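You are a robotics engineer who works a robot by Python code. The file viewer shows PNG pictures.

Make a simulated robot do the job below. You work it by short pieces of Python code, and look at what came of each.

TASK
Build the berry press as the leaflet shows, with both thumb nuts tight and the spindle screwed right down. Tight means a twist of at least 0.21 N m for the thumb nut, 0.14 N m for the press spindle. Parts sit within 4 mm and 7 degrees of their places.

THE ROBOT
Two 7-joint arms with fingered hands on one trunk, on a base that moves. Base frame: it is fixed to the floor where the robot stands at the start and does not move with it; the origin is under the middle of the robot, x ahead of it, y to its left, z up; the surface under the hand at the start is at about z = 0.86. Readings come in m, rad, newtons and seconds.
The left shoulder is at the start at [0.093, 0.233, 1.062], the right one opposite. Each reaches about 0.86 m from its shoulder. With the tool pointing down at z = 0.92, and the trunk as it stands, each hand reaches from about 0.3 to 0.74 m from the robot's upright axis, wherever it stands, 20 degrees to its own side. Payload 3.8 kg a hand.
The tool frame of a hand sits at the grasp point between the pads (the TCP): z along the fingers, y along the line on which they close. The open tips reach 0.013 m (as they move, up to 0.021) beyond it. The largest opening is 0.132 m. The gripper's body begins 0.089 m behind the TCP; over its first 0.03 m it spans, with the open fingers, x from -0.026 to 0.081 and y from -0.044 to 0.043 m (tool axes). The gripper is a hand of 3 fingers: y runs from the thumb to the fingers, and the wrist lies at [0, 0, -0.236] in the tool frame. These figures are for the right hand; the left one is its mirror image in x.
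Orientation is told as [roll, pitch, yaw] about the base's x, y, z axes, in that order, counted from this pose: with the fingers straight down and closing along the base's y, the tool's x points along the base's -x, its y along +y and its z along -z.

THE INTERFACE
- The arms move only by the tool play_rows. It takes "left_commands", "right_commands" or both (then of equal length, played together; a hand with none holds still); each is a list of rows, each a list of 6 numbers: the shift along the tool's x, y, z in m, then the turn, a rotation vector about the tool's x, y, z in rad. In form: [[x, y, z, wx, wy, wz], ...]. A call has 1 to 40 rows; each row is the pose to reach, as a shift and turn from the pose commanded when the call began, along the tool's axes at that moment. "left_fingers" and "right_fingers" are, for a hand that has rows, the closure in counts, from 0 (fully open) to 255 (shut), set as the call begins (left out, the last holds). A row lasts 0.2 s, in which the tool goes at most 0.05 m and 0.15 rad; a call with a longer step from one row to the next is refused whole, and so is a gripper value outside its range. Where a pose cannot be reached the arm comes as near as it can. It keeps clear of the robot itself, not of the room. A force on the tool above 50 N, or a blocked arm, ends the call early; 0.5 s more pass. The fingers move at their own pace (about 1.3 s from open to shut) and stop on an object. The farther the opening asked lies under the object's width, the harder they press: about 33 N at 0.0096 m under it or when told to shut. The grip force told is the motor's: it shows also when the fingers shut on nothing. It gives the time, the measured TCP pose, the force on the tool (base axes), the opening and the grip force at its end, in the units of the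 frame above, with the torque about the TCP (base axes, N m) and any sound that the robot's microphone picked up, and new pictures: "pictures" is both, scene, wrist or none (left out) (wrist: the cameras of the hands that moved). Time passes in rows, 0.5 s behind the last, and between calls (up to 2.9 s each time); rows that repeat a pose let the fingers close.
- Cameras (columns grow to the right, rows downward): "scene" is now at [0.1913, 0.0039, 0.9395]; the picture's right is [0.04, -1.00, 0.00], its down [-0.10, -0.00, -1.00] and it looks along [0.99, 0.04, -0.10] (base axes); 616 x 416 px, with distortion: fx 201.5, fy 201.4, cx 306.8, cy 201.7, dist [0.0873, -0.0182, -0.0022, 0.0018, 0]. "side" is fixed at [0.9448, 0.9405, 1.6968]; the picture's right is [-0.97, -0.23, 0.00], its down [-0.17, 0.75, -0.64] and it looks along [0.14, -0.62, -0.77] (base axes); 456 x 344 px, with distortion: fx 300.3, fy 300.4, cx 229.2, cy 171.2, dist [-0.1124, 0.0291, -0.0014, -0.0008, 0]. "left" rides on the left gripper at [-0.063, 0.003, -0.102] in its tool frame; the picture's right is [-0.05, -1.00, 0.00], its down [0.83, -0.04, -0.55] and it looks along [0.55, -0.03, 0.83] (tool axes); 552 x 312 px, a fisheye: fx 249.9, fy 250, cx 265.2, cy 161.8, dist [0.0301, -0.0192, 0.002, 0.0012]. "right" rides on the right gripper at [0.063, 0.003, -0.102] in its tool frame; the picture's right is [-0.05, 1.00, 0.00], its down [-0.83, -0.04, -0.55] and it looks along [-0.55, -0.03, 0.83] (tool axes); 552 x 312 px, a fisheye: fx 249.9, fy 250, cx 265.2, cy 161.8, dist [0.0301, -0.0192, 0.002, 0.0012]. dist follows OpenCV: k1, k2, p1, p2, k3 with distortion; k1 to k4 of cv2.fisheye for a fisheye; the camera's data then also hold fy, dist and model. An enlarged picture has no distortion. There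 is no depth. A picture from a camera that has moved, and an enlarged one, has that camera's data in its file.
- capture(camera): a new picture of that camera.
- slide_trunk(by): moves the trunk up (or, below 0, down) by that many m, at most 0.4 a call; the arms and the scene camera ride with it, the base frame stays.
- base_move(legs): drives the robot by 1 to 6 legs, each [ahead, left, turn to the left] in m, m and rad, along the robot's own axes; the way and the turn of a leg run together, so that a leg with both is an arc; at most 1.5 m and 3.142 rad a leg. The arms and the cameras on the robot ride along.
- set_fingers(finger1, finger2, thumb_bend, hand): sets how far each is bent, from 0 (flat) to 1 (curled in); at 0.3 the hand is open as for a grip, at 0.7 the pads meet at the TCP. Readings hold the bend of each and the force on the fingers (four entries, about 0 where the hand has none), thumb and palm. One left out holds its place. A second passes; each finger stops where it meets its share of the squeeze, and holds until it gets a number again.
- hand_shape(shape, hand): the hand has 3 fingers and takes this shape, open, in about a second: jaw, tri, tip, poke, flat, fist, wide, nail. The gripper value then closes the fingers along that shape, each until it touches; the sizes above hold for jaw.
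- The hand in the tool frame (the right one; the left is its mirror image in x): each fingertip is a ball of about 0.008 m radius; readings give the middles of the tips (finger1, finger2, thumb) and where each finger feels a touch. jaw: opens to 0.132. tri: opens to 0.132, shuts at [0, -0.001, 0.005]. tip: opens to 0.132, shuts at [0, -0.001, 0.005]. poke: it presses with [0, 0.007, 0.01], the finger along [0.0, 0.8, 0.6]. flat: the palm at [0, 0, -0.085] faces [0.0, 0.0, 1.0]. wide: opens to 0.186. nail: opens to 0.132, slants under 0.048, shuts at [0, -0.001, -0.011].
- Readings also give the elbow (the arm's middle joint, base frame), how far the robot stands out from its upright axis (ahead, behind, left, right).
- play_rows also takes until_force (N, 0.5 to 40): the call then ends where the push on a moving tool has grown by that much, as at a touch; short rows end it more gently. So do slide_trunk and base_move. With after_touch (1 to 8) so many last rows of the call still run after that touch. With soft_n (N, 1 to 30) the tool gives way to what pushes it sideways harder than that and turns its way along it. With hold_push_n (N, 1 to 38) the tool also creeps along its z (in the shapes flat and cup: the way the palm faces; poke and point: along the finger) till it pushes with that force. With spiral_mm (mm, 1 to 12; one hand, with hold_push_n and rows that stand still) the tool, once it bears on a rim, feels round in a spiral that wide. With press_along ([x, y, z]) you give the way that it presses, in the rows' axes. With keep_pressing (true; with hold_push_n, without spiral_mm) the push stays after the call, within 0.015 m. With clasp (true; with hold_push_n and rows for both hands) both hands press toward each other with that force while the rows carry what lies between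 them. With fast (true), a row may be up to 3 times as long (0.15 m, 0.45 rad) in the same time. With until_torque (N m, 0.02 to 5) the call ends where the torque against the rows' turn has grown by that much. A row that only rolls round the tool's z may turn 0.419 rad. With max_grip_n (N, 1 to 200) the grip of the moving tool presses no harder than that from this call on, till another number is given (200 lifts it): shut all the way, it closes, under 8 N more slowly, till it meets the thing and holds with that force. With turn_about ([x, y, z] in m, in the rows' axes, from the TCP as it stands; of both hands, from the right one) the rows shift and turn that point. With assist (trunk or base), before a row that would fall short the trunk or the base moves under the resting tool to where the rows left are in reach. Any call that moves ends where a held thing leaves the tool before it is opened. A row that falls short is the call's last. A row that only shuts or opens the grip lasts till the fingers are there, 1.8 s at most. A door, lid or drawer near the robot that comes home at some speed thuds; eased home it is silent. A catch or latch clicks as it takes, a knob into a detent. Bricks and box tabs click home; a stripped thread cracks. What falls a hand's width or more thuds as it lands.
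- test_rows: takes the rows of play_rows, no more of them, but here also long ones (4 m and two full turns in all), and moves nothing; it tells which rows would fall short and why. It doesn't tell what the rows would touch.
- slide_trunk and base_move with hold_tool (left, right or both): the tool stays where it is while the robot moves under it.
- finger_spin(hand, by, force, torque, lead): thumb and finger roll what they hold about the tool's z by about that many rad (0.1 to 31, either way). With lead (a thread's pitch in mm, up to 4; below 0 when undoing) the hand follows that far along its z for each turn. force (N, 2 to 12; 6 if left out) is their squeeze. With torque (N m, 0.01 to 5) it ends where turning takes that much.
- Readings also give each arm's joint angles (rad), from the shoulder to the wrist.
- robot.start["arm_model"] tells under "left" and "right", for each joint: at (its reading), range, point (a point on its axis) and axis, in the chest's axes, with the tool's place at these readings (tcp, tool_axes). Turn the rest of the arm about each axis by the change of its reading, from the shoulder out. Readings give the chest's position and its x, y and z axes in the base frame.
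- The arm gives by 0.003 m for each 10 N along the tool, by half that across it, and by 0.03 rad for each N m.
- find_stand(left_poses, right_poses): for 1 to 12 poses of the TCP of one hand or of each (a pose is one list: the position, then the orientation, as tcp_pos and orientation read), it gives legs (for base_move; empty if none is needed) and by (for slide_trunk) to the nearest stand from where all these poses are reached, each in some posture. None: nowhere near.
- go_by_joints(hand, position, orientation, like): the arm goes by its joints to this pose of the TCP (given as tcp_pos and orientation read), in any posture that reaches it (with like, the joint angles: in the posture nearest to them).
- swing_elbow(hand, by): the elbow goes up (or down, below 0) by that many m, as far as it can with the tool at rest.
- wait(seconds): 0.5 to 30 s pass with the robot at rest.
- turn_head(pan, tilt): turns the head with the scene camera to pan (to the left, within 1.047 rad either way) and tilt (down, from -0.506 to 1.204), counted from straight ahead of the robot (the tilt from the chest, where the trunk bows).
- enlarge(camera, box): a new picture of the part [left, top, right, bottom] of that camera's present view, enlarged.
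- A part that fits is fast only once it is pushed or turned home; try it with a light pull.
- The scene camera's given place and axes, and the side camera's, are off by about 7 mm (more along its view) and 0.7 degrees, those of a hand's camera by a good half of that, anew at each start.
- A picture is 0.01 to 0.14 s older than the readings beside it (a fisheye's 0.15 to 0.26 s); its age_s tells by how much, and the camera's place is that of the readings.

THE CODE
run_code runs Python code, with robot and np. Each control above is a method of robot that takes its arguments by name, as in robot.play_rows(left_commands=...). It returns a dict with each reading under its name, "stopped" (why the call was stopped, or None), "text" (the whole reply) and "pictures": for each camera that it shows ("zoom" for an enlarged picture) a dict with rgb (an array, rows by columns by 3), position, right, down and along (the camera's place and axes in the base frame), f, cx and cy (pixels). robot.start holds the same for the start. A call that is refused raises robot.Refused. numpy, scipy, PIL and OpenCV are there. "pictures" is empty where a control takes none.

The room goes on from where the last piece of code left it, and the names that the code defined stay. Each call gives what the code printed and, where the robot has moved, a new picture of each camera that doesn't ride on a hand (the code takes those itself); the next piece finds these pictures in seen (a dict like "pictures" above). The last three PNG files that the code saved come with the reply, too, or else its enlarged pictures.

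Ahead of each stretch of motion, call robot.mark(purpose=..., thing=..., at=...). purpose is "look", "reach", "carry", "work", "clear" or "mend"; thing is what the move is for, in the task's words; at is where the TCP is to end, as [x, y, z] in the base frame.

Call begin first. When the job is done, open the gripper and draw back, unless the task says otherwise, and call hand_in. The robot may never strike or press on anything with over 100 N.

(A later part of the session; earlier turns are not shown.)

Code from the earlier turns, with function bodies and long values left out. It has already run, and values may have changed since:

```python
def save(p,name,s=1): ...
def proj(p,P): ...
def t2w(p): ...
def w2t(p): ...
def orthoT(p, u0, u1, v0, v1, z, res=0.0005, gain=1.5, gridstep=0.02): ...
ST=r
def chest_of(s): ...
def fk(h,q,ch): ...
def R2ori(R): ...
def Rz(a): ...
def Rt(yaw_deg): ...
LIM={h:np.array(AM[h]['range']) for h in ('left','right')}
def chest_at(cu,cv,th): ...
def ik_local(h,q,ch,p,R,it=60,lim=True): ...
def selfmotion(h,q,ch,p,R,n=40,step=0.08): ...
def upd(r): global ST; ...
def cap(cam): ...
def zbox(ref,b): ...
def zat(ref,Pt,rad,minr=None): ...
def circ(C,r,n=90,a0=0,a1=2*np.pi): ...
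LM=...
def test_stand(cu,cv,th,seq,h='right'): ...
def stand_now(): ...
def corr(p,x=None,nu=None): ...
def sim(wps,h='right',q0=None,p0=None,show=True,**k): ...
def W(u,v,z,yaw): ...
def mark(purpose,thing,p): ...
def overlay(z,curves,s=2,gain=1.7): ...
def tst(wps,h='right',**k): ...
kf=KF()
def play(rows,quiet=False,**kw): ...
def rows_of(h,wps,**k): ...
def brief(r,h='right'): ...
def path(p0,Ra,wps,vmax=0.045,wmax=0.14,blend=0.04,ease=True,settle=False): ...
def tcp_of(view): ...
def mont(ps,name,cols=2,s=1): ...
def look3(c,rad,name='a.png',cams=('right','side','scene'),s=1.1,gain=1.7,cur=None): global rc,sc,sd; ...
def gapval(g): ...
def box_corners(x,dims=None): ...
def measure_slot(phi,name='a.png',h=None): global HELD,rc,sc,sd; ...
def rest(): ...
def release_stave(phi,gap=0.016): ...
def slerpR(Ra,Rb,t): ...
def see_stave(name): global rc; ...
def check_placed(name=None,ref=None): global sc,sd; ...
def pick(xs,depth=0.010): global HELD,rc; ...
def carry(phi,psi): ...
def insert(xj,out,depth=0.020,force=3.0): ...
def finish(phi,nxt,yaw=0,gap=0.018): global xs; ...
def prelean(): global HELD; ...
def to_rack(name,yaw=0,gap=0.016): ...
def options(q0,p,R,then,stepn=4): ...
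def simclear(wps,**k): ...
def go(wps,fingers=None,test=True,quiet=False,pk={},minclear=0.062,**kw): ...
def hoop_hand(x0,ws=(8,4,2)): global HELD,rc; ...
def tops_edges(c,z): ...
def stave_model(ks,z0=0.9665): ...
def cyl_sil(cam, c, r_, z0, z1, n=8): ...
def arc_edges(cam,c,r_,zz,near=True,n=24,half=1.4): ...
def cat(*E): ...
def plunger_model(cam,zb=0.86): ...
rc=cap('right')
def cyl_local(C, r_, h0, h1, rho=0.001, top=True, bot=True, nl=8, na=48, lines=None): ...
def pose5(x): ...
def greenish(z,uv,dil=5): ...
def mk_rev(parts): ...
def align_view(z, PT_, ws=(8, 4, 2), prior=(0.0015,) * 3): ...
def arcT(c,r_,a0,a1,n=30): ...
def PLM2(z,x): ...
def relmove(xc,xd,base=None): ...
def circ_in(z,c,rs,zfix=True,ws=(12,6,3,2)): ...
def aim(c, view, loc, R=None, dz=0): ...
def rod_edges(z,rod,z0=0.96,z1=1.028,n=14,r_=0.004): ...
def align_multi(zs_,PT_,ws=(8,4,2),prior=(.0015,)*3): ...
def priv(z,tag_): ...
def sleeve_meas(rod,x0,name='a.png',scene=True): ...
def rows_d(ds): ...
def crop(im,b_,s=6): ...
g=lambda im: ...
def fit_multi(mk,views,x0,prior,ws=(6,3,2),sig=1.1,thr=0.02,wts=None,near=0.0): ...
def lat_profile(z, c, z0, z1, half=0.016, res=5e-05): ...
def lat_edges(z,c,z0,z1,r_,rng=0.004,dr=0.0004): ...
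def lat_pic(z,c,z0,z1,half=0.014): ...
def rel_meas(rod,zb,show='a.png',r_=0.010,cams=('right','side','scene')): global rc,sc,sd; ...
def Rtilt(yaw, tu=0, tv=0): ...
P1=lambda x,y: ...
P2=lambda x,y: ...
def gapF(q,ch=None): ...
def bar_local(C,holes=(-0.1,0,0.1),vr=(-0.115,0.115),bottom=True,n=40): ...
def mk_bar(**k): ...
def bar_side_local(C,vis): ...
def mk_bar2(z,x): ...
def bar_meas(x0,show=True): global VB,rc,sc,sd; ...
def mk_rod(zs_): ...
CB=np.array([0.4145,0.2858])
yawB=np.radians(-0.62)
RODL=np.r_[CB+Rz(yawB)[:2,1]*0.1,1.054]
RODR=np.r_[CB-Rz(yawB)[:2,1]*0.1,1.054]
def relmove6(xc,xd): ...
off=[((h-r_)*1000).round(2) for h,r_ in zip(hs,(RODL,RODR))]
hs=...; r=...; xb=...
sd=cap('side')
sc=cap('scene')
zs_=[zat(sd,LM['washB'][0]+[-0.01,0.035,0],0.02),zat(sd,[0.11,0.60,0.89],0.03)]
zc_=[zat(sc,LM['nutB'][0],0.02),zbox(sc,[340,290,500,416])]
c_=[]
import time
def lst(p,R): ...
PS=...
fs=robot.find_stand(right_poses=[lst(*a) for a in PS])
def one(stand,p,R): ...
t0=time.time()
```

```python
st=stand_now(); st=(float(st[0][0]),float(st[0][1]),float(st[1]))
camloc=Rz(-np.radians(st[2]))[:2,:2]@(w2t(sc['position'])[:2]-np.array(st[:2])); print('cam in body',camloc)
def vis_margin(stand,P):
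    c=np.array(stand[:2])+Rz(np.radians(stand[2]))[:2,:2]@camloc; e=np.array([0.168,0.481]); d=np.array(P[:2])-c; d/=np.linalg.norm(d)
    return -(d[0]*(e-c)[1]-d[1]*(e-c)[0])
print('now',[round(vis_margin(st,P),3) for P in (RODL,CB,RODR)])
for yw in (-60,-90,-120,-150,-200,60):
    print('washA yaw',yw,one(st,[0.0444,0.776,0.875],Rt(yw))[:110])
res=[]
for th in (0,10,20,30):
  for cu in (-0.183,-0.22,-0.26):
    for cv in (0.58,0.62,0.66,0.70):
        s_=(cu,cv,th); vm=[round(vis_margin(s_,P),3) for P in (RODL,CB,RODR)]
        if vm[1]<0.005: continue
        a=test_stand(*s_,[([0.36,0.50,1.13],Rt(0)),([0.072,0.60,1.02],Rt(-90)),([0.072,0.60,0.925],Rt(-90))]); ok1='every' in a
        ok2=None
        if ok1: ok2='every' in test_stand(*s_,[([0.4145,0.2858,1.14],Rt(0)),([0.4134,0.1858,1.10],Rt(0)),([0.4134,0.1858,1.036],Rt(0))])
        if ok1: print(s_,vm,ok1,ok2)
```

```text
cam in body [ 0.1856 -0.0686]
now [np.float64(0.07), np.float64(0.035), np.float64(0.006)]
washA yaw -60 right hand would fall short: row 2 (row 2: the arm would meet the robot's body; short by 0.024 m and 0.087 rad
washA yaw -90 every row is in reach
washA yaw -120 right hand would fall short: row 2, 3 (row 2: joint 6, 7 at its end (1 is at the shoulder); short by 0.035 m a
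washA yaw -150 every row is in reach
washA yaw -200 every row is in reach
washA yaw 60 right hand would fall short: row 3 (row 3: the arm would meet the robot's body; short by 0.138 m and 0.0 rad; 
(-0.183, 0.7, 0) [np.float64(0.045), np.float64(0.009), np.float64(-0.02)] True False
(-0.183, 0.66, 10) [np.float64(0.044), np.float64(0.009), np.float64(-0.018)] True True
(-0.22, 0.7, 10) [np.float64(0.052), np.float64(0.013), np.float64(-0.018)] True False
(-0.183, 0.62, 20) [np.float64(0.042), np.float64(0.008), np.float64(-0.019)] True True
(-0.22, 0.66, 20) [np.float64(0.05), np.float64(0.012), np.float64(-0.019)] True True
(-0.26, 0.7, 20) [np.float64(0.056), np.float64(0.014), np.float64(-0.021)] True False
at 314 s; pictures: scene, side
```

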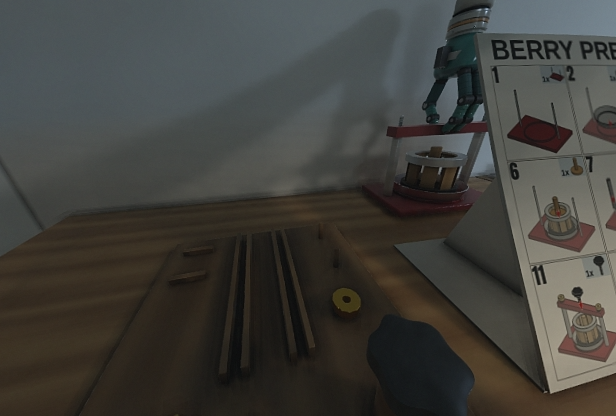

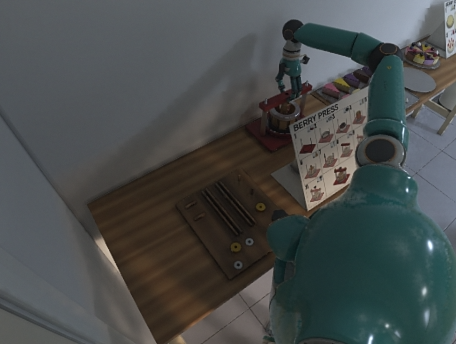

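```python
wA,wB,nA,nB=[LM[k][0] for k in('washA','washB','nutA','nutB')]
def seq_for(p,yw,y0=0):
    return [([0.4145,0.2858,1.10],Rt(y0+0.0)),([0.30,0.56,1.09],Rt(y0+(yw-y0)*0.4)),([p[0]+0.05,p[1]-0.02,0.99],Rt(y0+(yw-y0)*0.9)),([p[0],p[1],0.93],Rt(yw)),([p[0],p[1],0.875],Rt(yw))]
def sim_at(stand,seq,q0=None):
    ch=chest_at(*stand); q=np.array(ST['right_joint angles'] if q0 is None else q0); pa,Ra=fk('right',q,ch)[:2]; m=9; e_=0
    for p,R in path(pa,Ra,[(t2w(p),R) for p,R in seq]):
        q,e=ik_local('right',q,ch,p,R); m=min(m,min(gapF(q,ch).values())); e_=max(e_,e)
    return q,round(m,3),round(e_,4)
for s_ in (st,(-0.21,0.655,19),(-0.20,0.64,21)):
    print(s_)
    for nm,p,yw in (('wA',wA,-28),('wA',wA,-10),('wA',wA,150),('wB',wB,-90),('wB',wB,90),('nA',nA,0),('nA',nA,-45),('nB',nB,-90),('nB',nB,0),('nB',nB,90)):
        sq=seq_for(p,yw,45); print('  ',nm,yw,test_stand(*s_,sq)[:100],sim_at(s_,sq))
save(orthoT(corr(zat(sd,[0.09,0.70,0.87],0.13)),0.0,0.22,0.54,0.84,0.871,res=0.00025,gain=2,gridstep=0.02),'a.png')
```

```text
(-0.18252463158538015, 0.6592145393304226, 26.900002623464747)
   wA -28 every row is in reach (array([ 1.6631,  0.5222, -1.5932,  2.1725,  1.405 , -1.2925,  1.3942]), np.float64(0.041), np.float64(0.0001))
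   wA -10 every row is in reach (array([ 1.6519,  0.5224, -1.5833,  2.1725,  1.4008, -1.3047,  1.0779]), np.float64(0.039), np.float64(0.0))
   wA 150 every row is in reach (array([ 1.563 ,  0.5199, -1.5045,  2.1728,  1.3667, -1.401 , -1.7329]), np.float64(0.021), np.float64(0.0))
   wB -90 every row is in reach (array([ 1.5859,  0.7888, -1.6093,  2.353 ,  1.3401, -1.294 ,  2.3872]), np.float64(0.011), np.float64(0.0001))
   wB 90 every row is in reach (array([ 1.488 ,  0.7875, -1.5114,  2.3531,  1.3207, -1.3891, -0.7778]), np.float64(-0.011), np.float64(0.0))
   nA 0 every row is in reach (array([ 1.5846,  0.6771, -1.5542,  2.1939,  1.39  , -1.325 ,  0.7596]), np.float64(0.009), np.float64(0.0))
   nA -45 every row is in reach (array([ 1.6106,  0.6774, -1.5802,  2.194 ,  1.3988, -1.298 ,  1.5499]), np.float64(0.016), np.float64(0.0001))
   nB -90 every row is in reach (array([ 1.4119,  1.2457, -1.5497,  2.4462,  1.3155, -1.2667,  2.0057]), np.float64(-0.011), np.float64(0.0001))
   nB 0 every row is in reach (array([ 1.3673,  1.244 , -1.4975,  2.446 ,  1.3132, -1.2962,  0.4272]), np.float64(-0.015), np.float64(0.0001))
   nB 90 every row is in reach (array([ 1.3218,  1.2411, -1.4445,  2.446 ,  1.3105, -1.3262, -1.1516]), np.float64(-0.019), np.float64(0.0001))
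(-0.21, 0.655, 19)
   wA -28 every row is in reach (array([ 1.7216,  0.4528, -1.6145,  2.0236,  1.4752, -1.2432,  1.1771]), np.float64(0.04), np.float64(0.0001))
   wA -10 every row is in reach (array([ 1.7066,  0.4533, -1.6007,  2.0236,  1.4674, -1.26  ,  0.8612]), np.float64(0.035), np.float64(0.0))
   wA 150 every row is in reach (array([ 1.5925,  0.4508, -1.4963,  2.0239,  1.4081, -1.3865, -1.9484]), np.float64(0.004), np.float64(0.0))
   wB -90 every row is in reach (array([ 1.6795,  0.705 , -1.656 ,  2.1828,  1.4305, -1.2159,  2.1665]), np.float64(0.03), np.float64(0.0001))
   wB 90 every row is in reach (array([ 1.5398,  0.7066, -1.5131,  2.1831,  1.3825, -1.3595, -0.9993]), np.float64(-0.008), np.float64(0.0))
   nA 0 every row is in reach (array([ 1.6475,  0.584 , -1.5764,  2.022 ,  1.4599, -1.2823,  0.546 ]), np.float64(0.012), np.float64(0.0))
   nA -45 every row is in reach (array([ 1.6834,  0.5833, -1.6131,  2.022 ,  1.478 , -1.2434,  1.3355]), np.float64(0.023), np.float64(0.0001))
   nB -90 every row is in reach (array([ 1.5411,  1.0944, -1.6173,  2.242 ,  1.4139, -1.2194,  1.82  ]), np.float64(-0.003), np.float64(0.0001))
   nB 0 every row is in reach (array([ 1.4706,  1.0944, -1.5336,  2.242 ,  1.399 , -1.2755,  0.2396]), np.float64(-0.009), np.float64(0.0))
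   nB 90 every row is in reach (array([ 1.4049,  1.0907, -1.4557,  2.2421,  1.3847, -1.3279, -1.3407]), np.float64(-0.013), np.float64(0.0))
(-0.2, 0.64, 21)
   wA -28 every row is in reach (array([ 1.7292,  0.4274, -1.6135,  2.009 ,  1.4802, -1.2424,  1.2232]), np.float64(0.041), np.float64(0.0001))
   wA -10 every row is in reach (array([ 1.7142,  0.4279, -1.5999,  2.009 ,  1.4722, -1.2591,  0.9074]), np.float64(0.036), np.float64(0.0))
   wA 150 every row is in reach (array([ 1.6005,  0.4254, -1.4974,  2.0094,  1.4114, -1.3857, -1.9017]), np.float64(0.007), np.float64(0.0))
   wB -90 every row is in reach (array([ 1.6862,  0.6783, -1.6556,  2.1841,  1.429 , -1.2174,  2.2307]), np.float64(0.029), np.float64(0.0001))
   wB 90 every row is in reach (array([ 1.5476,  0.68  , -1.5165,  2.1843,  1.3809, -1.3613, -0.9355]), np.float64(-0.008), np.float64(0.0))
   nA 0 every row is in reach (array([ 1.6534,  0.5624, -1.5767,  2.0186,  1.4603, -1.2829,  0.6   ]), np.float64(0.012), np.float64(0.0))
   nA -45 every row is in reach (array([ 1.689 ,  0.5616, -1.6127,  2.0186,  1.4784, -1.2441,  1.3895]), np.float64(0.023), np.float64(0.0001))
   nB -90 every row is in reach (array([ 1.5404,  1.0798, -1.6161,  2.2715,  1.3986, -1.227 ,  1.9011]), np.float64(-0.007), np.float64(0.0001))
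   nB 0 every row is in reach (array([ 1.4715,  1.0797, -1.5354,  2.2715,  1.3852, -1.2824,  0.32  ]), np.float64(-0.014), np.float64(0.0001))
   nB 90 every row is in reach (array([ 1.4062,  1.0761, -1.459 ,  2.2715,  1.372 , -1.3349, -1.2611]), np.float64(-0.02), np.float64(0.0001))
at 314 s; pictures: scene, side, a.png
```

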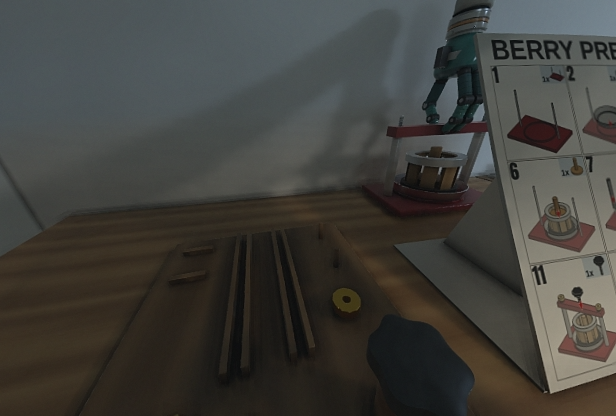

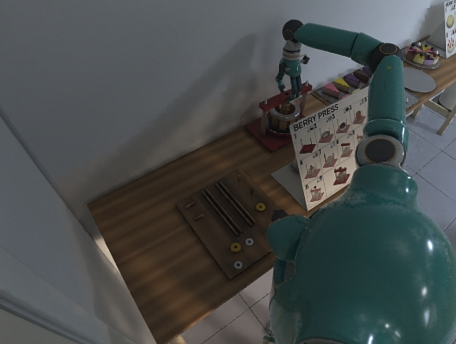

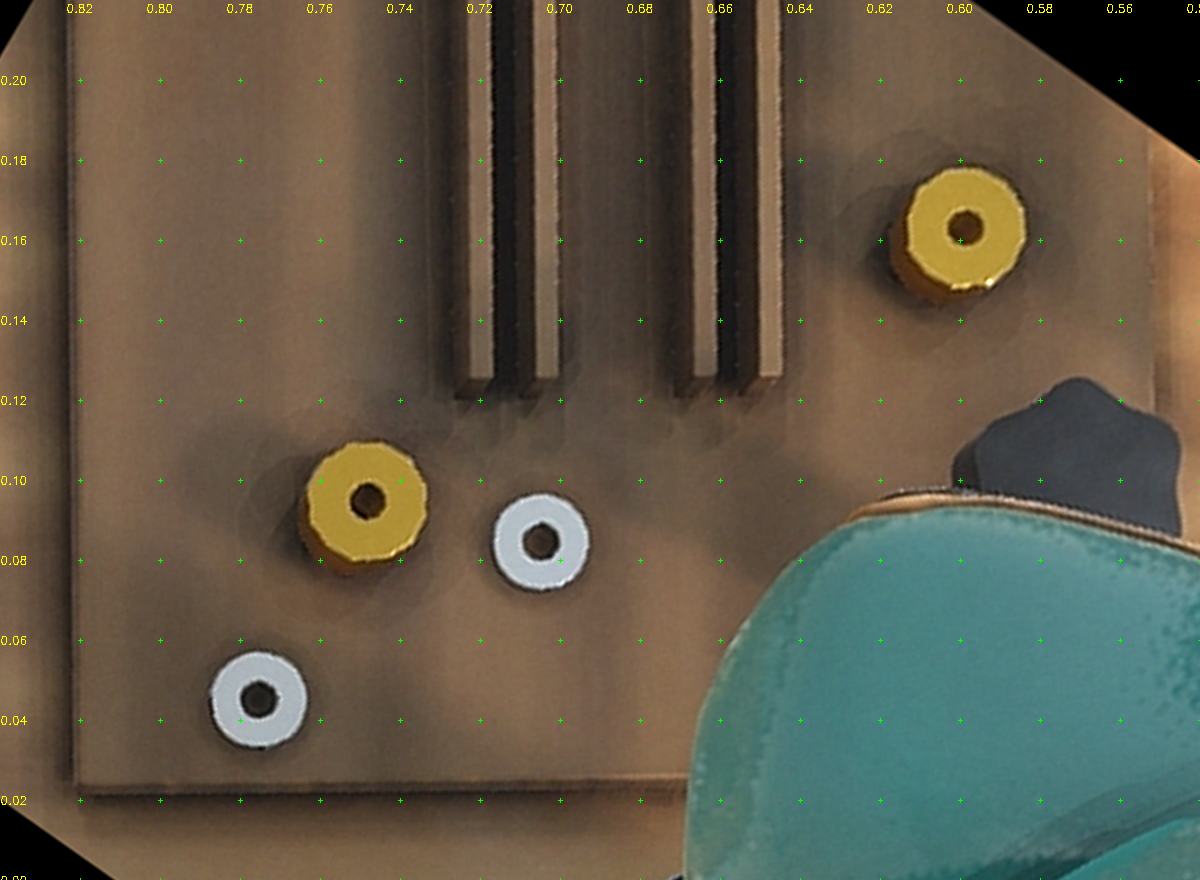

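```python
print(LIM['right'].T.round(2))
def sim_det(stand,seq,q0):
    ch=chest_at(*stand) if stand is not None else chest_of(ST); q=np.array(q0); pa,Ra=fk('right',q,ch)[:2]; m={}; e_=0; lim=9
    for p,R in path(pa,Ra,[(t2w(p),R) for p,R in seq]):
        q,e=ik_local('right',q,ch,p,R); g=gapF(q,ch); e_=max(e_,e); lim=min(lim,np.min(np.minimum(q-LIM['right'][:,0],LIM['right'][:,1]-q)))
        for k in g: m[k]=min(m.get(k,9),float(g[k]))
    return q,m,round(e_,4),round(lim,2)
ch=chest_of(ST); q0=sim([W(0.4145,0.2858,1.10,45)],show=False)
qs=[q for q in selfmotion('right',q0,ch,t2w([0.4145,0.2858,1.10]),Rt(45),n=30) if (q>LIM['right'][:,0]).all() and (q<LIM['right'][:,1]).all()]
print('now',q0.round(2),fk('right',q0,ch)[2][3][2])
for q in qs[::3]:
    ez=fk('right',q,ch)[2][3][2]
    if ez<1.28: continue
    print('ez %.3f'%ez,q.round(2))
    for nm,p,yw in (('wA',wA,-20),('wB',wB,53),('nB',nB,90)):
        o=sim_det(None,seq_for(p,yw,45),q); print('      ',nm,o[0].round(2),o[1:],'ez %.3f'%fk('right',o[0],ch)[2][3][2])
```

```text
[[-1.15 -0.4  -2.57  0.03 -2.86 -2.01 -3.  ]
 [ 2.97  2.57  2.57  2.51  2.86  2.01  3.  ]]
now [ 1.51  1.84 -1.32  1.37  1.85 -1.69 -1.99] 1.2935506710517712
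ez 1.284 [ 1.19  1.82 -0.96  1.36  1.82 -1.72 -1.98]
       wA [ 1.44  0.51 -1.42  2.16  1.32 -1.51  1.19] ({'fore': 0.077, 'hand': 0.067, 'elbow': 0.031, 'upper': 0.003}, np.float64(0.0001), np.float64(0.25)) ez 1.137
       wB [ 1.28  0.76 -1.33  2.34  1.27 -1.57 -0.2 ] ({'fore': 0.018, 'hand': 0.067, 'elbow': -0.006, 'upper': -0.053}, np.float64(0.0), np.float64(0.14)) ez 1.122
       nB [ 1.05  1.19 -1.16  2.43  1.28 -1.5  -1.21] ({'fore': -0.035, 'hand': 0.055, 'elbow': -0.027, 'upper': -0.041}, np.float64(0.0001), np.float64(0.05)) ez 1.142
ez 1.289 [ 1.35  1.83 -1.14  1.37  1.84 -1.7  -1.99]
       wA [ 1.53  0.52 -1.5   2.16  1.36 -1.4   1.22] ({'fore': 0.09, 'hand': 0.067, 'elbow': 0.047, 'upper': 0.019}, np.float64(0.0001), np.float64(0.27)) ez 1.167
       wB [ 1.38  0.78 -1.43  2.34  1.3  -1.47 -0.17] ({'fore': 0.025, 'hand': 0.067, 'elbow': 0.005, 'upper': -0.029}, np.float64(0.0), np.float64(0.14)) ez 1.150
       nB [ 1.18  1.22 -1.3   2.43  1.3  -1.41 -1.19] ({'fore': -0.031, 'hand': 0.055, 'elbow': -0.003, 'upper': -0.017}, np.float64(0.0001), np.float64(0.05)) ez 1.168
ez 1.294 [ 1.51  1.84 -1.32  1.37  1.85 -1.69 -1.99]
       wA [ 1.64  0.52 -1.6   2.16  1.4  -1.29  1.24] ({'fore': 0.11, 'hand': 0.067, 'elbow': 0.071, 'upper': 0.042}, np.float64(0.0001), np.float64(0.27)) ez 1.199
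       wB [ 1.49  0.79 -1.54  2.34  1.32 -1.36 -0.14] ({'fore': 0.042, 'hand': 0.067, 'elbow': 0.025, 'upper': -0.003}, np.float64(0.0), np.float64(0.14)) ez 1.181
       nB [ 1.31  1.23 -1.46  2.43  1.31 -1.32 -1.16] ({'fore': -0.019, 'hand': 0.055, 'elbow': 0.022, 'upper': 0.006}, np.float64(0.0001), np.float64(0.05)) ez 1.194
ez 1.298 [ 1.67  1.84 -1.5   1.37  1.85 -1.67 -2.  ]
       wA [ 1.76  0.51 -1.7   2.16  1.45 -1.16  1.26] ({'fore': 0.136, 'hand': 0.067, 'elbow': 0.099, 'upper': 0.068}, np.float64(0.0001), np.float64(0.27)) ez 1.234
       wB [ 1.61  0.78 -1.66  2.34  1.35 -1.24 -0.11] ({'fore': 0.064, 'hand': 0.067, 'elbow': 0.051, 'upper': 0.023}, np.float64(0.0), np.float64(0.13)) ez 1.213
       nB [ 1.45  1.24 -1.62  2.43  1.32 -1.23 -1.13] ({'fore': -0.006, 'hand': 0.055, 'elbow': 0.046, 'upper': 0.028}, np.float64(0.0001), np.float64(0.05)) ez 1.219
ez 1.302 [ 1.83  1.84 -1.68  1.37  1.86 -1.66 -2.  ]
       wA [ 1.89  0.49 -1.82  2.16  1.5  -1.01  1.28] ({'fore': 0.151, 'hand': 0.067, 'elbow': 0.133, 'upper': 0.098}, np.float64(0.0001), np.float64(0.27)) ez 1.270
       wB [ 1.73  0.76 -1.78  2.34  1.37 -1.12 -0.08] ({'fore': 0.088, 'hand': 0.067, 'elbow': 0.08, 'upper': 0.05}, np.float64(0.0), np.float64(0.13)) ez 1.246
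       nB [ 1.58  1.23 -1.78  2.43  1.32 -1.13 -1.11] ({'fore': 0.006, 'hand': 0.055, 'elbow': 0.069, 'upper': 0.048}, np.float64(0.0001), np.float64(0.05)) ez 1.244
ez 1.306 [ 1.99  1.84 -1.85  1.37  1.87 -1.64 -2.01]
       wA [ 2.02  0.44 -1.94  2.16  1.56 -0.85  1.29] ({'fore': 0.155, 'hand': 0.067, 'elbow': 0.141, 'upper': 0.128}, np.float64(0.0001), np.float64(0.27)) ez 1.307
       wB [ 1.86  0.73 -1.91  2.34  1.39 -0.99 -0.05] ({'fore': 0.113, 'hand': 0.067, 'elbow': 0.11, 'upper': 0.078}, np.float64(0.0001), np.float64(0.14)) ez 1.279
       nB [ 1.72  1.2  -1.93  2.43  1.33 -1.04 -1.08] ({'fore': 0.018, 'hand': 0.055, 'elbow': 0.093, 'upper': 0.068}, np.float64(0.0001), np.float64(0.05)) ez 1.268
ez 1.311 [ 2.15  1.83 -2.03  1.37  1.88 -1.63 -2.01]
       wA [ 2.17  0.37 -2.06  2.15  1.64 -0.67  1.28] ({'fore': 0.158, 'hand': 0.067, 'elbow': 0.145, 'upper': 0.139}, np.float64(0.0001), np.float64(0.27)) ez 1.343
       wB [ 1.98  0.68 -2.03  2.33  1.41 -0.85 -0.02] ({'fore': 0.137, 'hand': 0.067, 'elbow': 0.142, 'upper': 0.106}, np.float64(0.0001), np.float64(0.14)) ez 1.311
       nB [ 1.84  1.16 -2.08  2.43  1.33 -0.94 -1.05] ({'fore': 0.03, 'hand': 0.055, 'elbow': 0.115, 'upper': 0.086}, np.float64(0.0001), np.float64(0.05)) ez 1.292
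ez 1.316 [ 2.31  1.82 -2.21  1.36  1.9  -1.61 -2.02]
       wA [ 2.33  0.26 -2.2   2.15  1.78 -0.46  1.22] ({'fore': 0.162, 'hand': 0.067, 'elbow': 0.15, 'upper': 0.144}, np.float64(0.0001), np.float64(0.27)) ez 1.376
       wB [ 2.11  0.61 -2.15  2.33  1.44 -0.7   0.01] ({'fore': 0.158, 'hand': 0.067, 'elbow': 0.15, 'upper': 0.133}, np.float64(0.0001), np.float64(0.14)) ez 1.341
       nB [ 1.95  1.1  -2.22  2.42  1.33 -0.84 -1.02] ({'fore': 0.042, 'hand': 0.055, 'elbow': 0.137, 'upper': 0.103}, np.float64(0.0001), np.float64(0.06)) ez 1.315
ez 1.323 [ 2.46  1.81 -2.39  1.35  1.92 -1.58 -2.03]
       wA [ 2.47  0.15 -2.3   2.14  2.04 -0.27  1.04] ({'fore': 0.168, 'hand': 0.067, 'elbow': 0.156, 'upper': 0.149}, np.float64(0.0001), np.float64(0.18)) ez 1.394
       wB [ 2.24  0.51 -2.28  2.32  1.46 -0.52  0.04] ({'fore': 0.162, 'hand': 0.067, 'elbow': 0.156, 'upper': 0.149}, np.float64(0.0001), np.float64(0.15)) ez 1.371
       nB [ 2.05  1.04 -2.34  2.42  1.33 -0.74 -0.99] ({'fore': 0.053, 'hand': 0.055, 'elbow': 0.156, 'upper': 0.118}, np.float64(0.0001), np.float64(0.06)) ez 1.337
at 314 s; pictures: none, as the robot has not moved
```

```python
mark('clear','crossbar',[CB[0],CB[1],1.10])
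r=upd(robot.hand_shape(shape='nail',hand='right')); SHAPE='nail'; kf.update(r); brief(r); print(r['right_fingertips'],r['right_bend'])
ch=chest_of(ST); q0=np.array(ST['right_joint angles']); pa,Ra_=fk('right',q0,ch)[:2]; e0=fk('right',q0,ch)[2][3][2]
qs=[q for q in selfmotion('right',q0,ch,pa,Ra_,n=30) if (q>LIM['right'][:,0]).all() and (q<LIM['right'][:,1]).all()]
by=None
for q in qs:
    if q[0]>2.25 and by is None: by=fk('right',q,ch)[2][3][2]-e0; print('by',by,q.round(2))
mark('reach','washer',[wA[0],wA[1],0.875])
r=upd(robot.swing_elbow(hand='right',by=float(by))); kf.update(r); brief(r); print(r['right_joint angles'],gapF(r['right_joint angles']))
xb,hs=bar_meas(np.r_[CB,1.034,yawB,0,0])
```

```text
t=315.0 tcp [0.4154 0.2849 1.0293] ori [ 3.7 -0.1 89.2] F [-0.8  0.6 -0.2] Tq [-0.   -0.03 -0.02] gap 0.1311 grip 0.0 elb z 1.279 q7 -2.79 leaf 0.148
[[0.0121, 0.0708, 0.0071], [-0.0128, 0.0696, 0.0072], [-0.0001, -0.0721, 0.0051]] [0.32, 0.33, 0.32]
by 0.04190816216536408 [ 2.28  1.73 -2.48  1.34  2.05 -1.39 -2.86]
t=317.1 tcp [0.4156 0.2846 1.0291] ori [ 3.5 -0.2 89.3] F [-0.4  0.9  0.2] Tq [-0.02 -0.01  0.  ] gap 0.1312 grip 0.0 elb z 1.320 q7 -2.85 leaf 0.175
[2.251, 1.74, -2.44, 1.34, 2.035, -1.405, -2.854] {'fore': np.float64(0.148), 'hand': np.float64(0.165), 'elbow': np.float64(0.146), 'upper': np.float64(0.138)}
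bar [0.415  0.2852 1.0339] [-0.45 -0.03  0.01] 0.179 [119, 113, 87, 50]
hole bottoms [array([0.4158, 0.3852, 1.0138]), array([0.4142, 0.1852, 1.0139])]
at 317 s; pictures: scene, side, a.png
```

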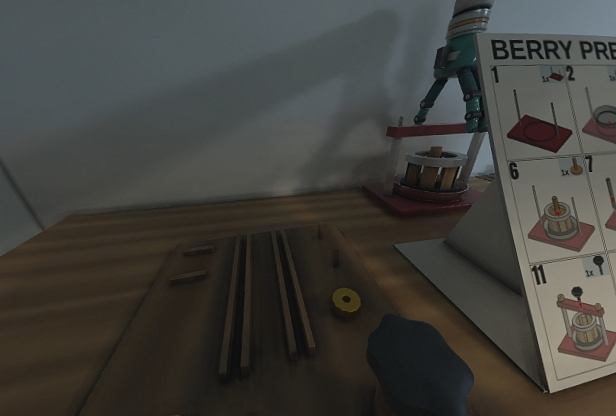

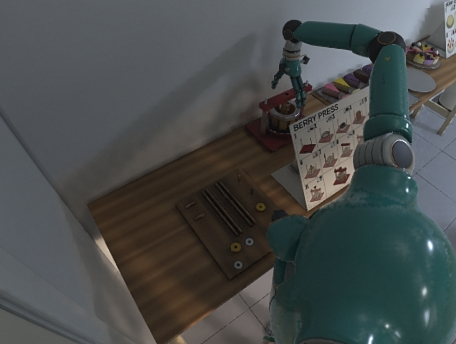

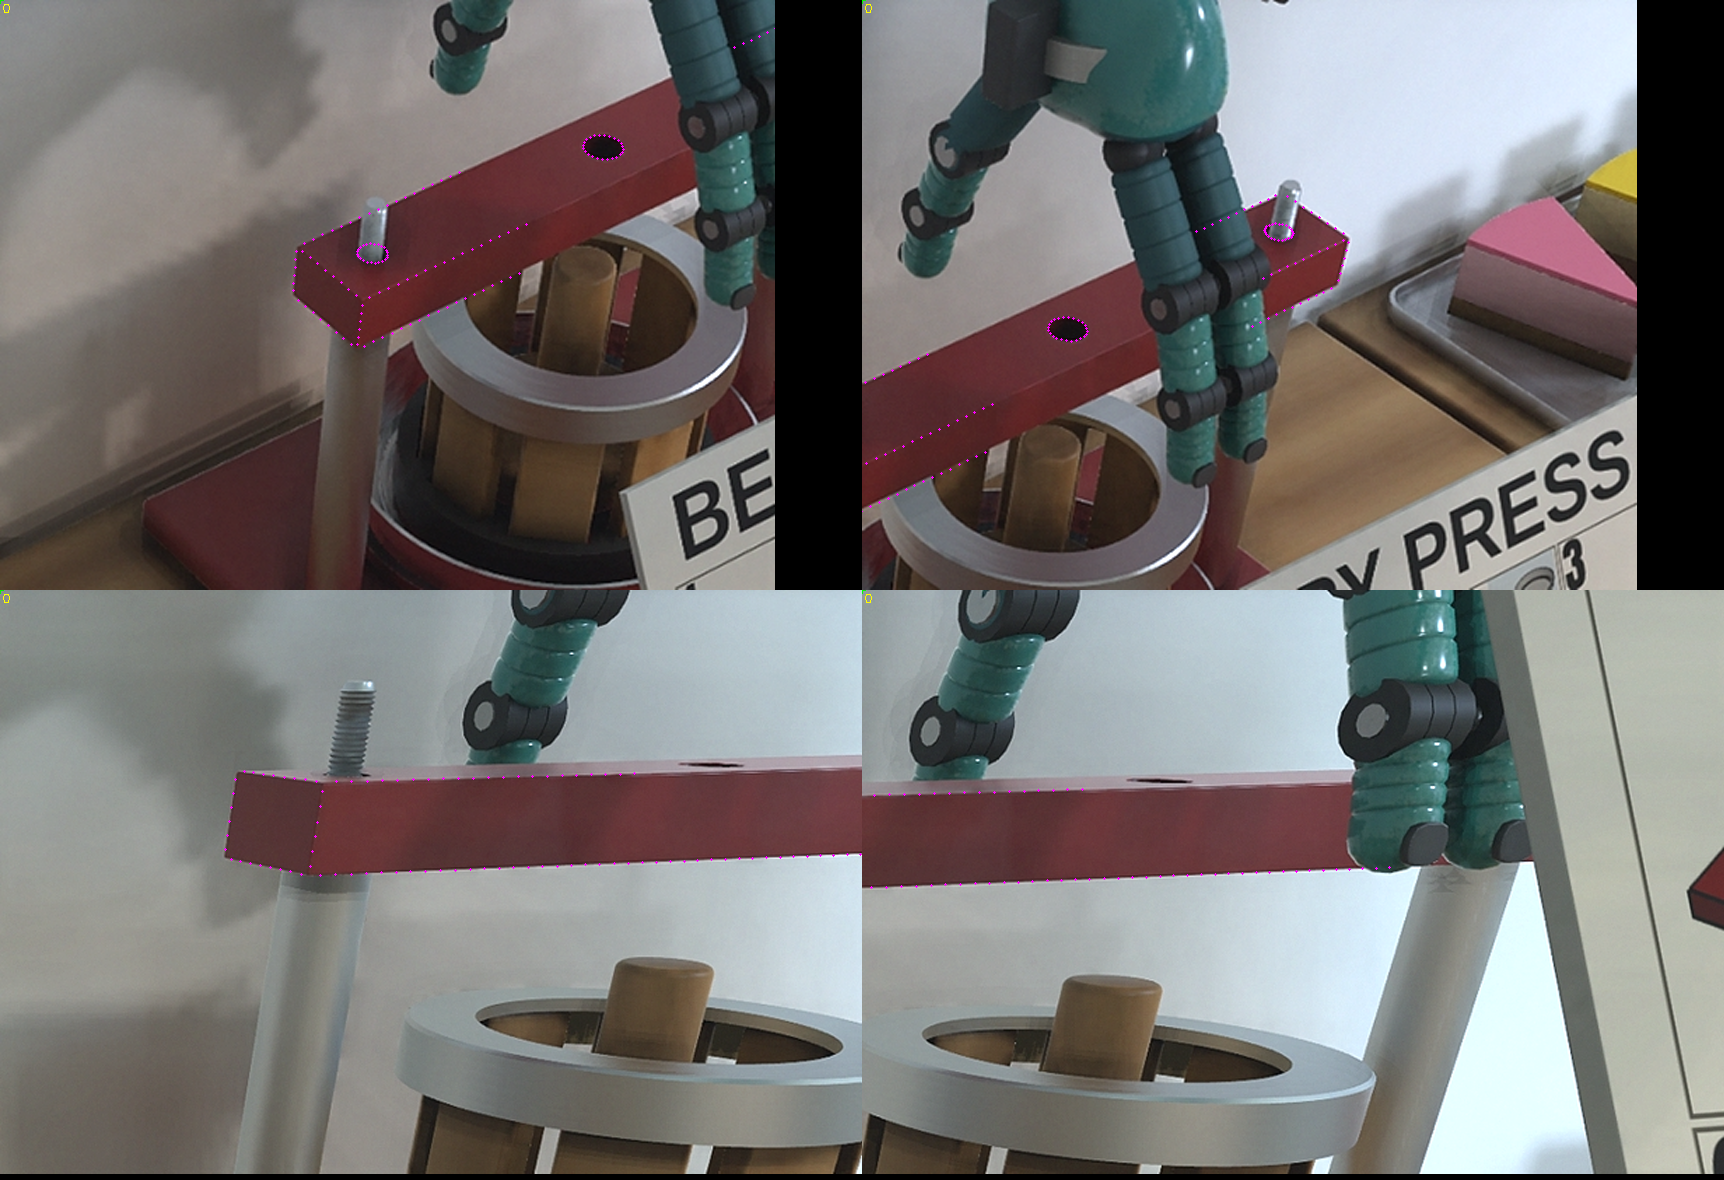

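```python
def simgap(wps,**k):
    ch=chest_of(ST); q=np.array(ST['right_joint angles']); pa,Ra=fk('right',q,ch)[:2]; m=9
    for p,R in path(pa,Ra,wps,**k):
        q,e=ik_local('right',q,ch,p,R); m=min(m,min(gapF(q,ch).values()))
    return m,q
def go(wps,fingers=None,test=True,quiet=False,pk={},mingap=0.025,**kw):
    rows=rows_of('right',wps,**pk)
    if test:
        tx=robot.test_rows(right_commands=rows)['text'].split('\n')[0]
        if 'every row' not in tx: raise RuntimeError(tx)
        m=simgap(wps,**pk)[0]
        if m<mingap: raise RuntimeError('leaflet gap %.3f'%m)
    if fingers is not None: kw['right_fingers']=int(fingers)
    return play(rows,quiet,**kw)
pn=w2t(kf.p); yw=-15
wps=[W(pn[0],pn[1],1.10,80),W(0.30,0.56,1.09,35),W(wA[0]+0.03,wA[1]-0.01,0.97,yw+3),W(wA[0],wA[1],0.915,yw)]
pk=dict(vmax=0.043,blend=0.035,settle=True); print(tst(wps+[W(wA[0],wA[1],0.865,yw)],**pk),simgap(wps+[W(wA[0],wA[1],0.865,yw)],**pk))
r=go(wps,fingers=gapval(0.036),pk=pk); r=rest(); print(r['right_fingertips'],r['right_finger_gap'],r['right_joint angles'])
out=look3([wA[0],wA[1],0.895],0.06,name=None)
mont([overlay(o,[circ(wA,0.012)],1.3) for o in out],'a.png',3); save(overlay(rc,[],2),'b.png')
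```

```text
every row is in reach (np.float64(0.068), array([ 2.4784,  0.0941, -2.3355,  2.1291,  2.0808, -0.2178,  0.9221]))
t=322.2 tcp [0.0422 0.7742 0.9163] ori [ -0.1   0.1 -14.9] F [ 0.5 -0.7  0.3] Tq [-0.02  0.01  0.06] gap 0.0355 grip 0.0 elb z 1.390 q7 1.06 leaf 0.249
   cmdT [0.0439 0.7756 0.9153] innov mm [-2.2 -1.8  1.3] mrad [-0.7  1.2  1.3]
[[0.0122, 0.0259, -0.0107], [-0.0118, 0.0264, -0.0107], [0.0002, -0.0277, -0.0121]] 0.0355 [2.327, 0.403, -2.077, 2.19, 1.843, -0.614, 1.058]
at 323 s; pictures: scene, side, a.png, b.png
```

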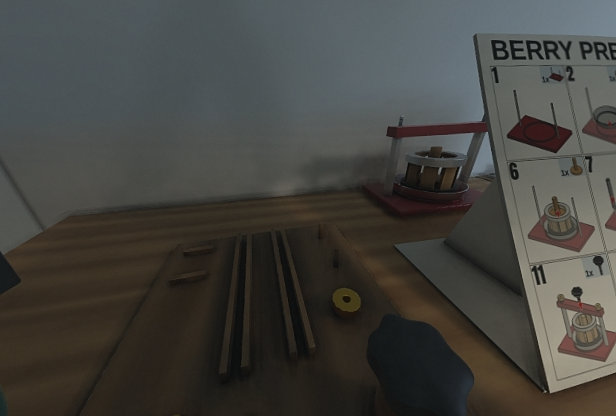

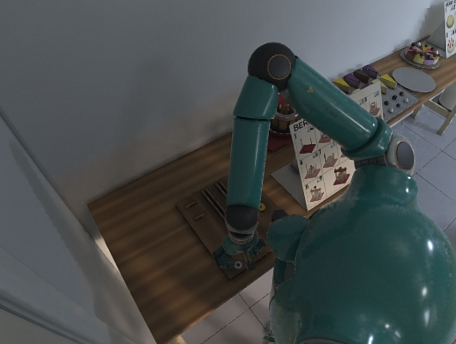

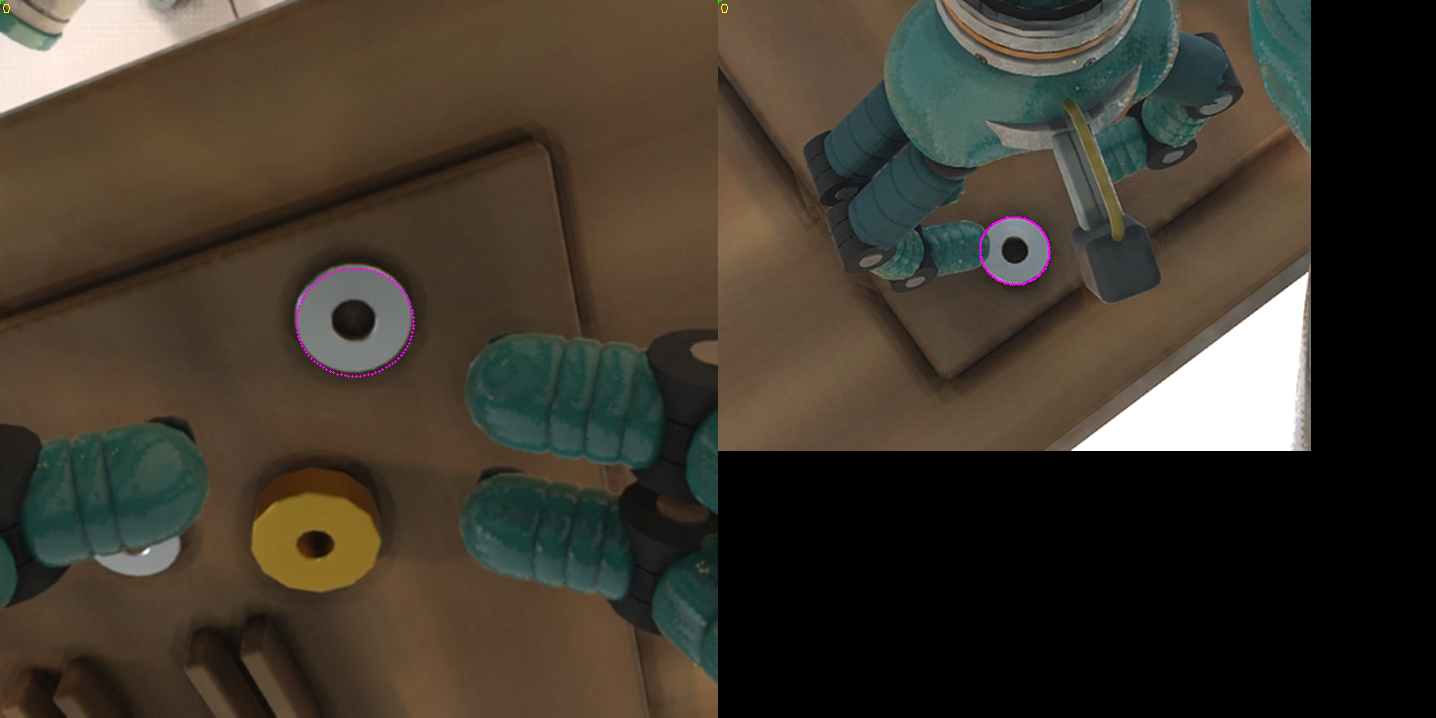

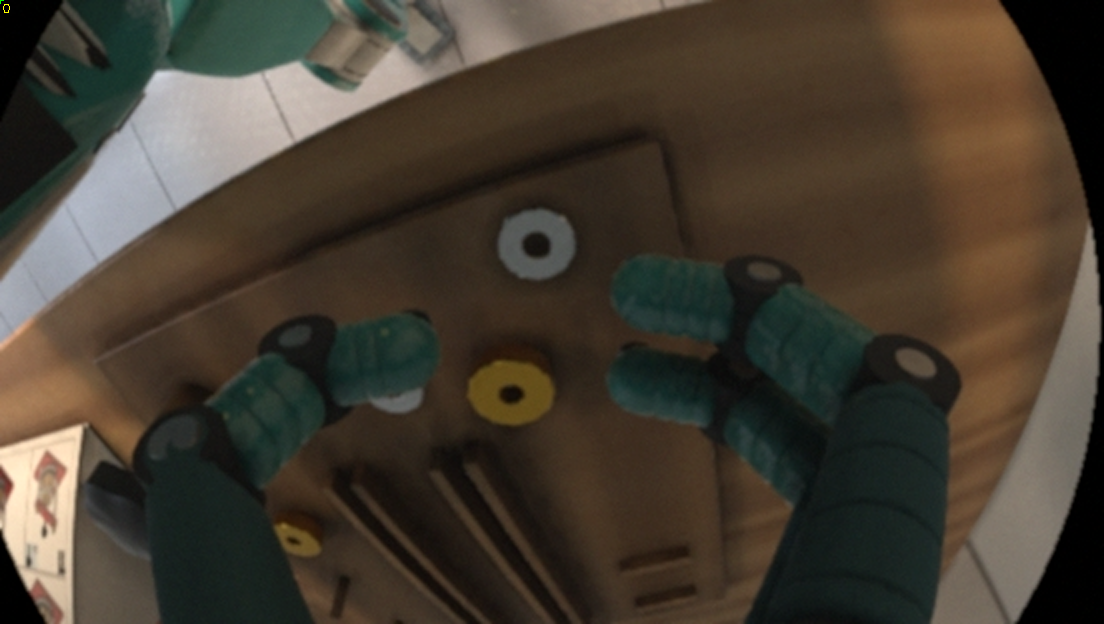

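```python
def washer_in(z,c,zfix=True,ws=(12,6,3,2)): return circ_in(z,c,[0.0119,0.0044],zfix,ws)
cw=washer_in(out[0],wA-[0,0,0.0005],False); print(cw,'view tcp',w2t(tcp_of(rc)[0]))
cw=washer_in(out[0],wA-[0,0,0.0005],True); print(cw)
Rg=Rt(yw); tg=aim(t2w(cw[0]),out[0],[0,-0.0005,0.0015],Rg); print(w2t(tg[0]))
r=go([(tg[0]+[0,0,0.015],Rg),tg],pk=dict(vmax=0.012,blend=0.005,settle=True))
r=play([[0.0]*6]*4,hold_push_n=3); print(r['right_fingertips'],r['right_finger forces'],r.get('right_touch'))
out=look3([wA[0],wA[1],0.875],0.04,name=None)
mont([overlay(o,[],1.5) for o in out],'a.png',3)
```

```text
(array([0.0428, 0.7761, 0.8742]), 0.064, [96]) view tcp [0.0418 0.7745 0.9165]
(array([0.0434, 0.776 , 0.8729]), 0.075, [96])
[0.0453 0.7773 0.8732]
t=324.2 tcp [0.0434 0.7751 0.8734] ori [ -0.1   0.1 -15. ] F [ 0.4 -0.4  0.2] Tq [-0.01 -0.01 -0.01] gap 0.0355 grip 0.1 elb z 1.364 q7 1.16 leaf 0.245
   cmdT [0.045  0.777  0.8732] innov mm [-1.9 -2.2  0.2] mrad [-0.7  1.2 -0.7]
t=325.3 tcp [0.0451 0.7769 0.8691] ori [ -0.1   0.1 -14.9] F [-0.6 -0.3 -0.7] Tq [ 0.01  0.01 -0.01] gap 0.0355 grip 0.0 elb z 1.359 q7 1.17 leaf 0.244
   cmdT [0.045  0.777  0.8691] innov mm [ 0.1 -0.1 -4.1] mrad [-0.6  1.   1. ]
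[[0.0122, 0.0259, -0.0107], [-0.0118, 0.0264, -0.0107], [0.0002, -0.0277, -0.0121]] [0.0, 0.0, 0.1, 0.1, 0.0, 0.1] None
at 325 s; pictures: scene, side, a.png
```

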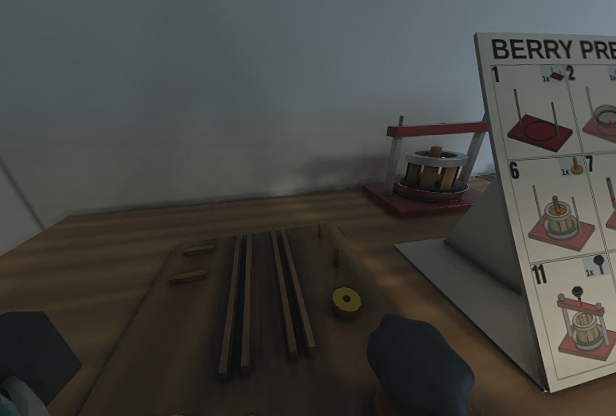

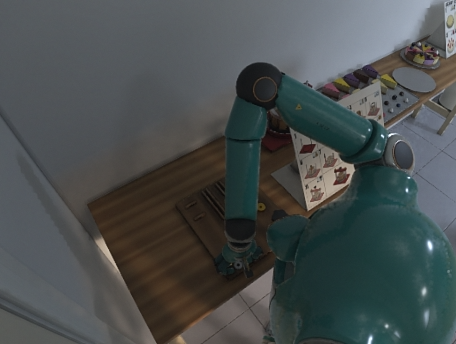

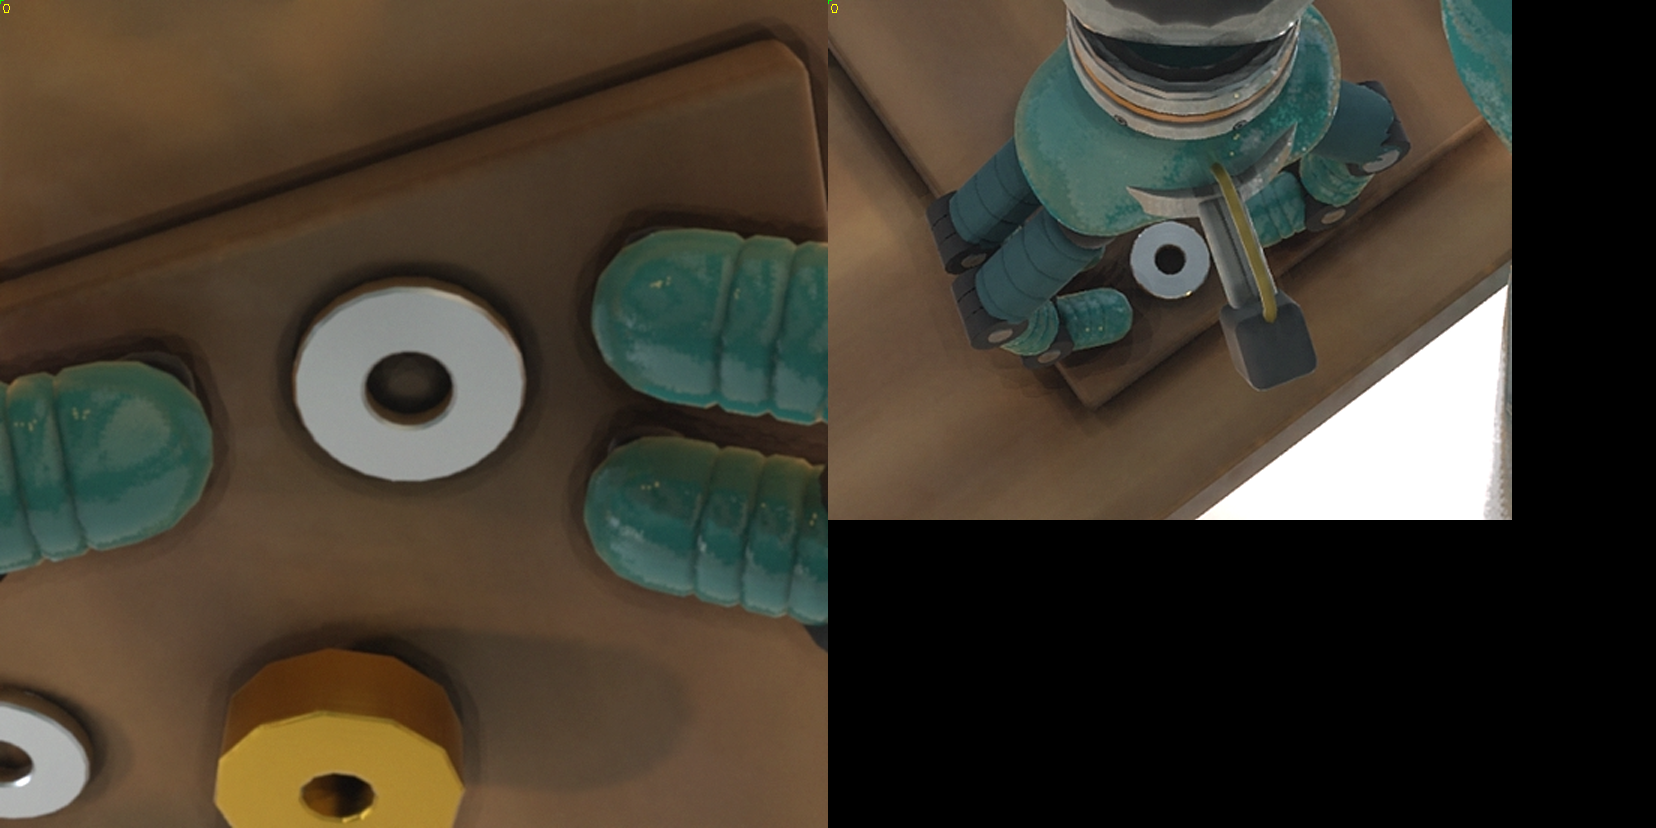

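```python
cw=washer_in(out[0],wA-[0,0,0.0005],False); pv,Rv=tcp_of(rc); print(cw,'in tool',Rv.T@(t2w(cw[0])-pv))
r=play([[0.0]*6]*5,hold_push_n=3); print(r['right_finger forces'],r.get('right_touch'),r.get('right_mean force'))
out=look3([wA[0],wA[1],0.875],0.04,name=None)
cw=washer_in(out[0],wA-[0,0,0.0005],False); pv,Rv=tcp_of(rc); print(cw,'in tool',Rv.T@(t2w(cw[0])-pv))
if r['right_force'][2]>1.5:
    r=play([[0.0]*6],right_fingers=255,max_grip_n=5,hold_push_n=3); print(r['right_fingertips'],r['right_finger forces'],r.get('right_touch'))
    out2=look3([wA[0],wA[1],0.875],0.04,name=None)
    mont([overlay(out[0],[],1.5),overlay(out2[0],[],1.5)],'a.png',3)
```

```text
(array([0.0437, 0.7758, 0.8723]), 0.075, [95]) in tool [ 0.0003 -0.0003 -0.0033]
t=326.7 tcp [0.0455 0.7762 0.8673] ori [  0.1   0.1 -14.9] F [-0.3  0.3  2.8] Tq [ 0.01 -0.03 -0.02] gap 0.036 grip 0.0 elb z 1.361 q7 1.18 leaf 0.244
   cmdT [0.045  0.7769 0.8665] innov mm [ 0.5 -0.9 -2.7] mrad [1.4 0.4 0.9]
[1.1, 1.1, 0.0, 0.0, 1.0, 0.0] [[0.0107, 0.0213, -0.0031], [-0.0121, 0.0209, -0.0029], [0.0002, -0.0262, -0.0027]] [0.17, 0.02, 1.23]
(array([0.045 , 0.7752, 0.8738]), 0.069, [95]) in tool [ 0.0005 -0.0005 -0.0065]
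t=327.4 tcp [0.0453 0.7759 0.867 ] ori [ -0.1   0.1 -14.9] F [ 0.4 -1.   2.4] Tq [-0.03  0.02  0.02] gap 0.0275 grip 0.1 elb z 1.356 q7 1.18 leaf 0.244
   cmdT [0.0451 0.7768 0.8663] innov mm [ 0.2 -0.8 -0.2] mrad [-0.6  0.9  0.8]
[[0.0122, 0.0197, -0.011], [-0.0114, 0.0197, -0.011], [0.0003, -0.0214, -0.0116]] [0.1, 0.0, 0.1, 0.0, 1.7, 0.0] [None, None, [0.0004, -0.0222, -0.0031]]
at 327 s; pictures: scene, side, a.png
```

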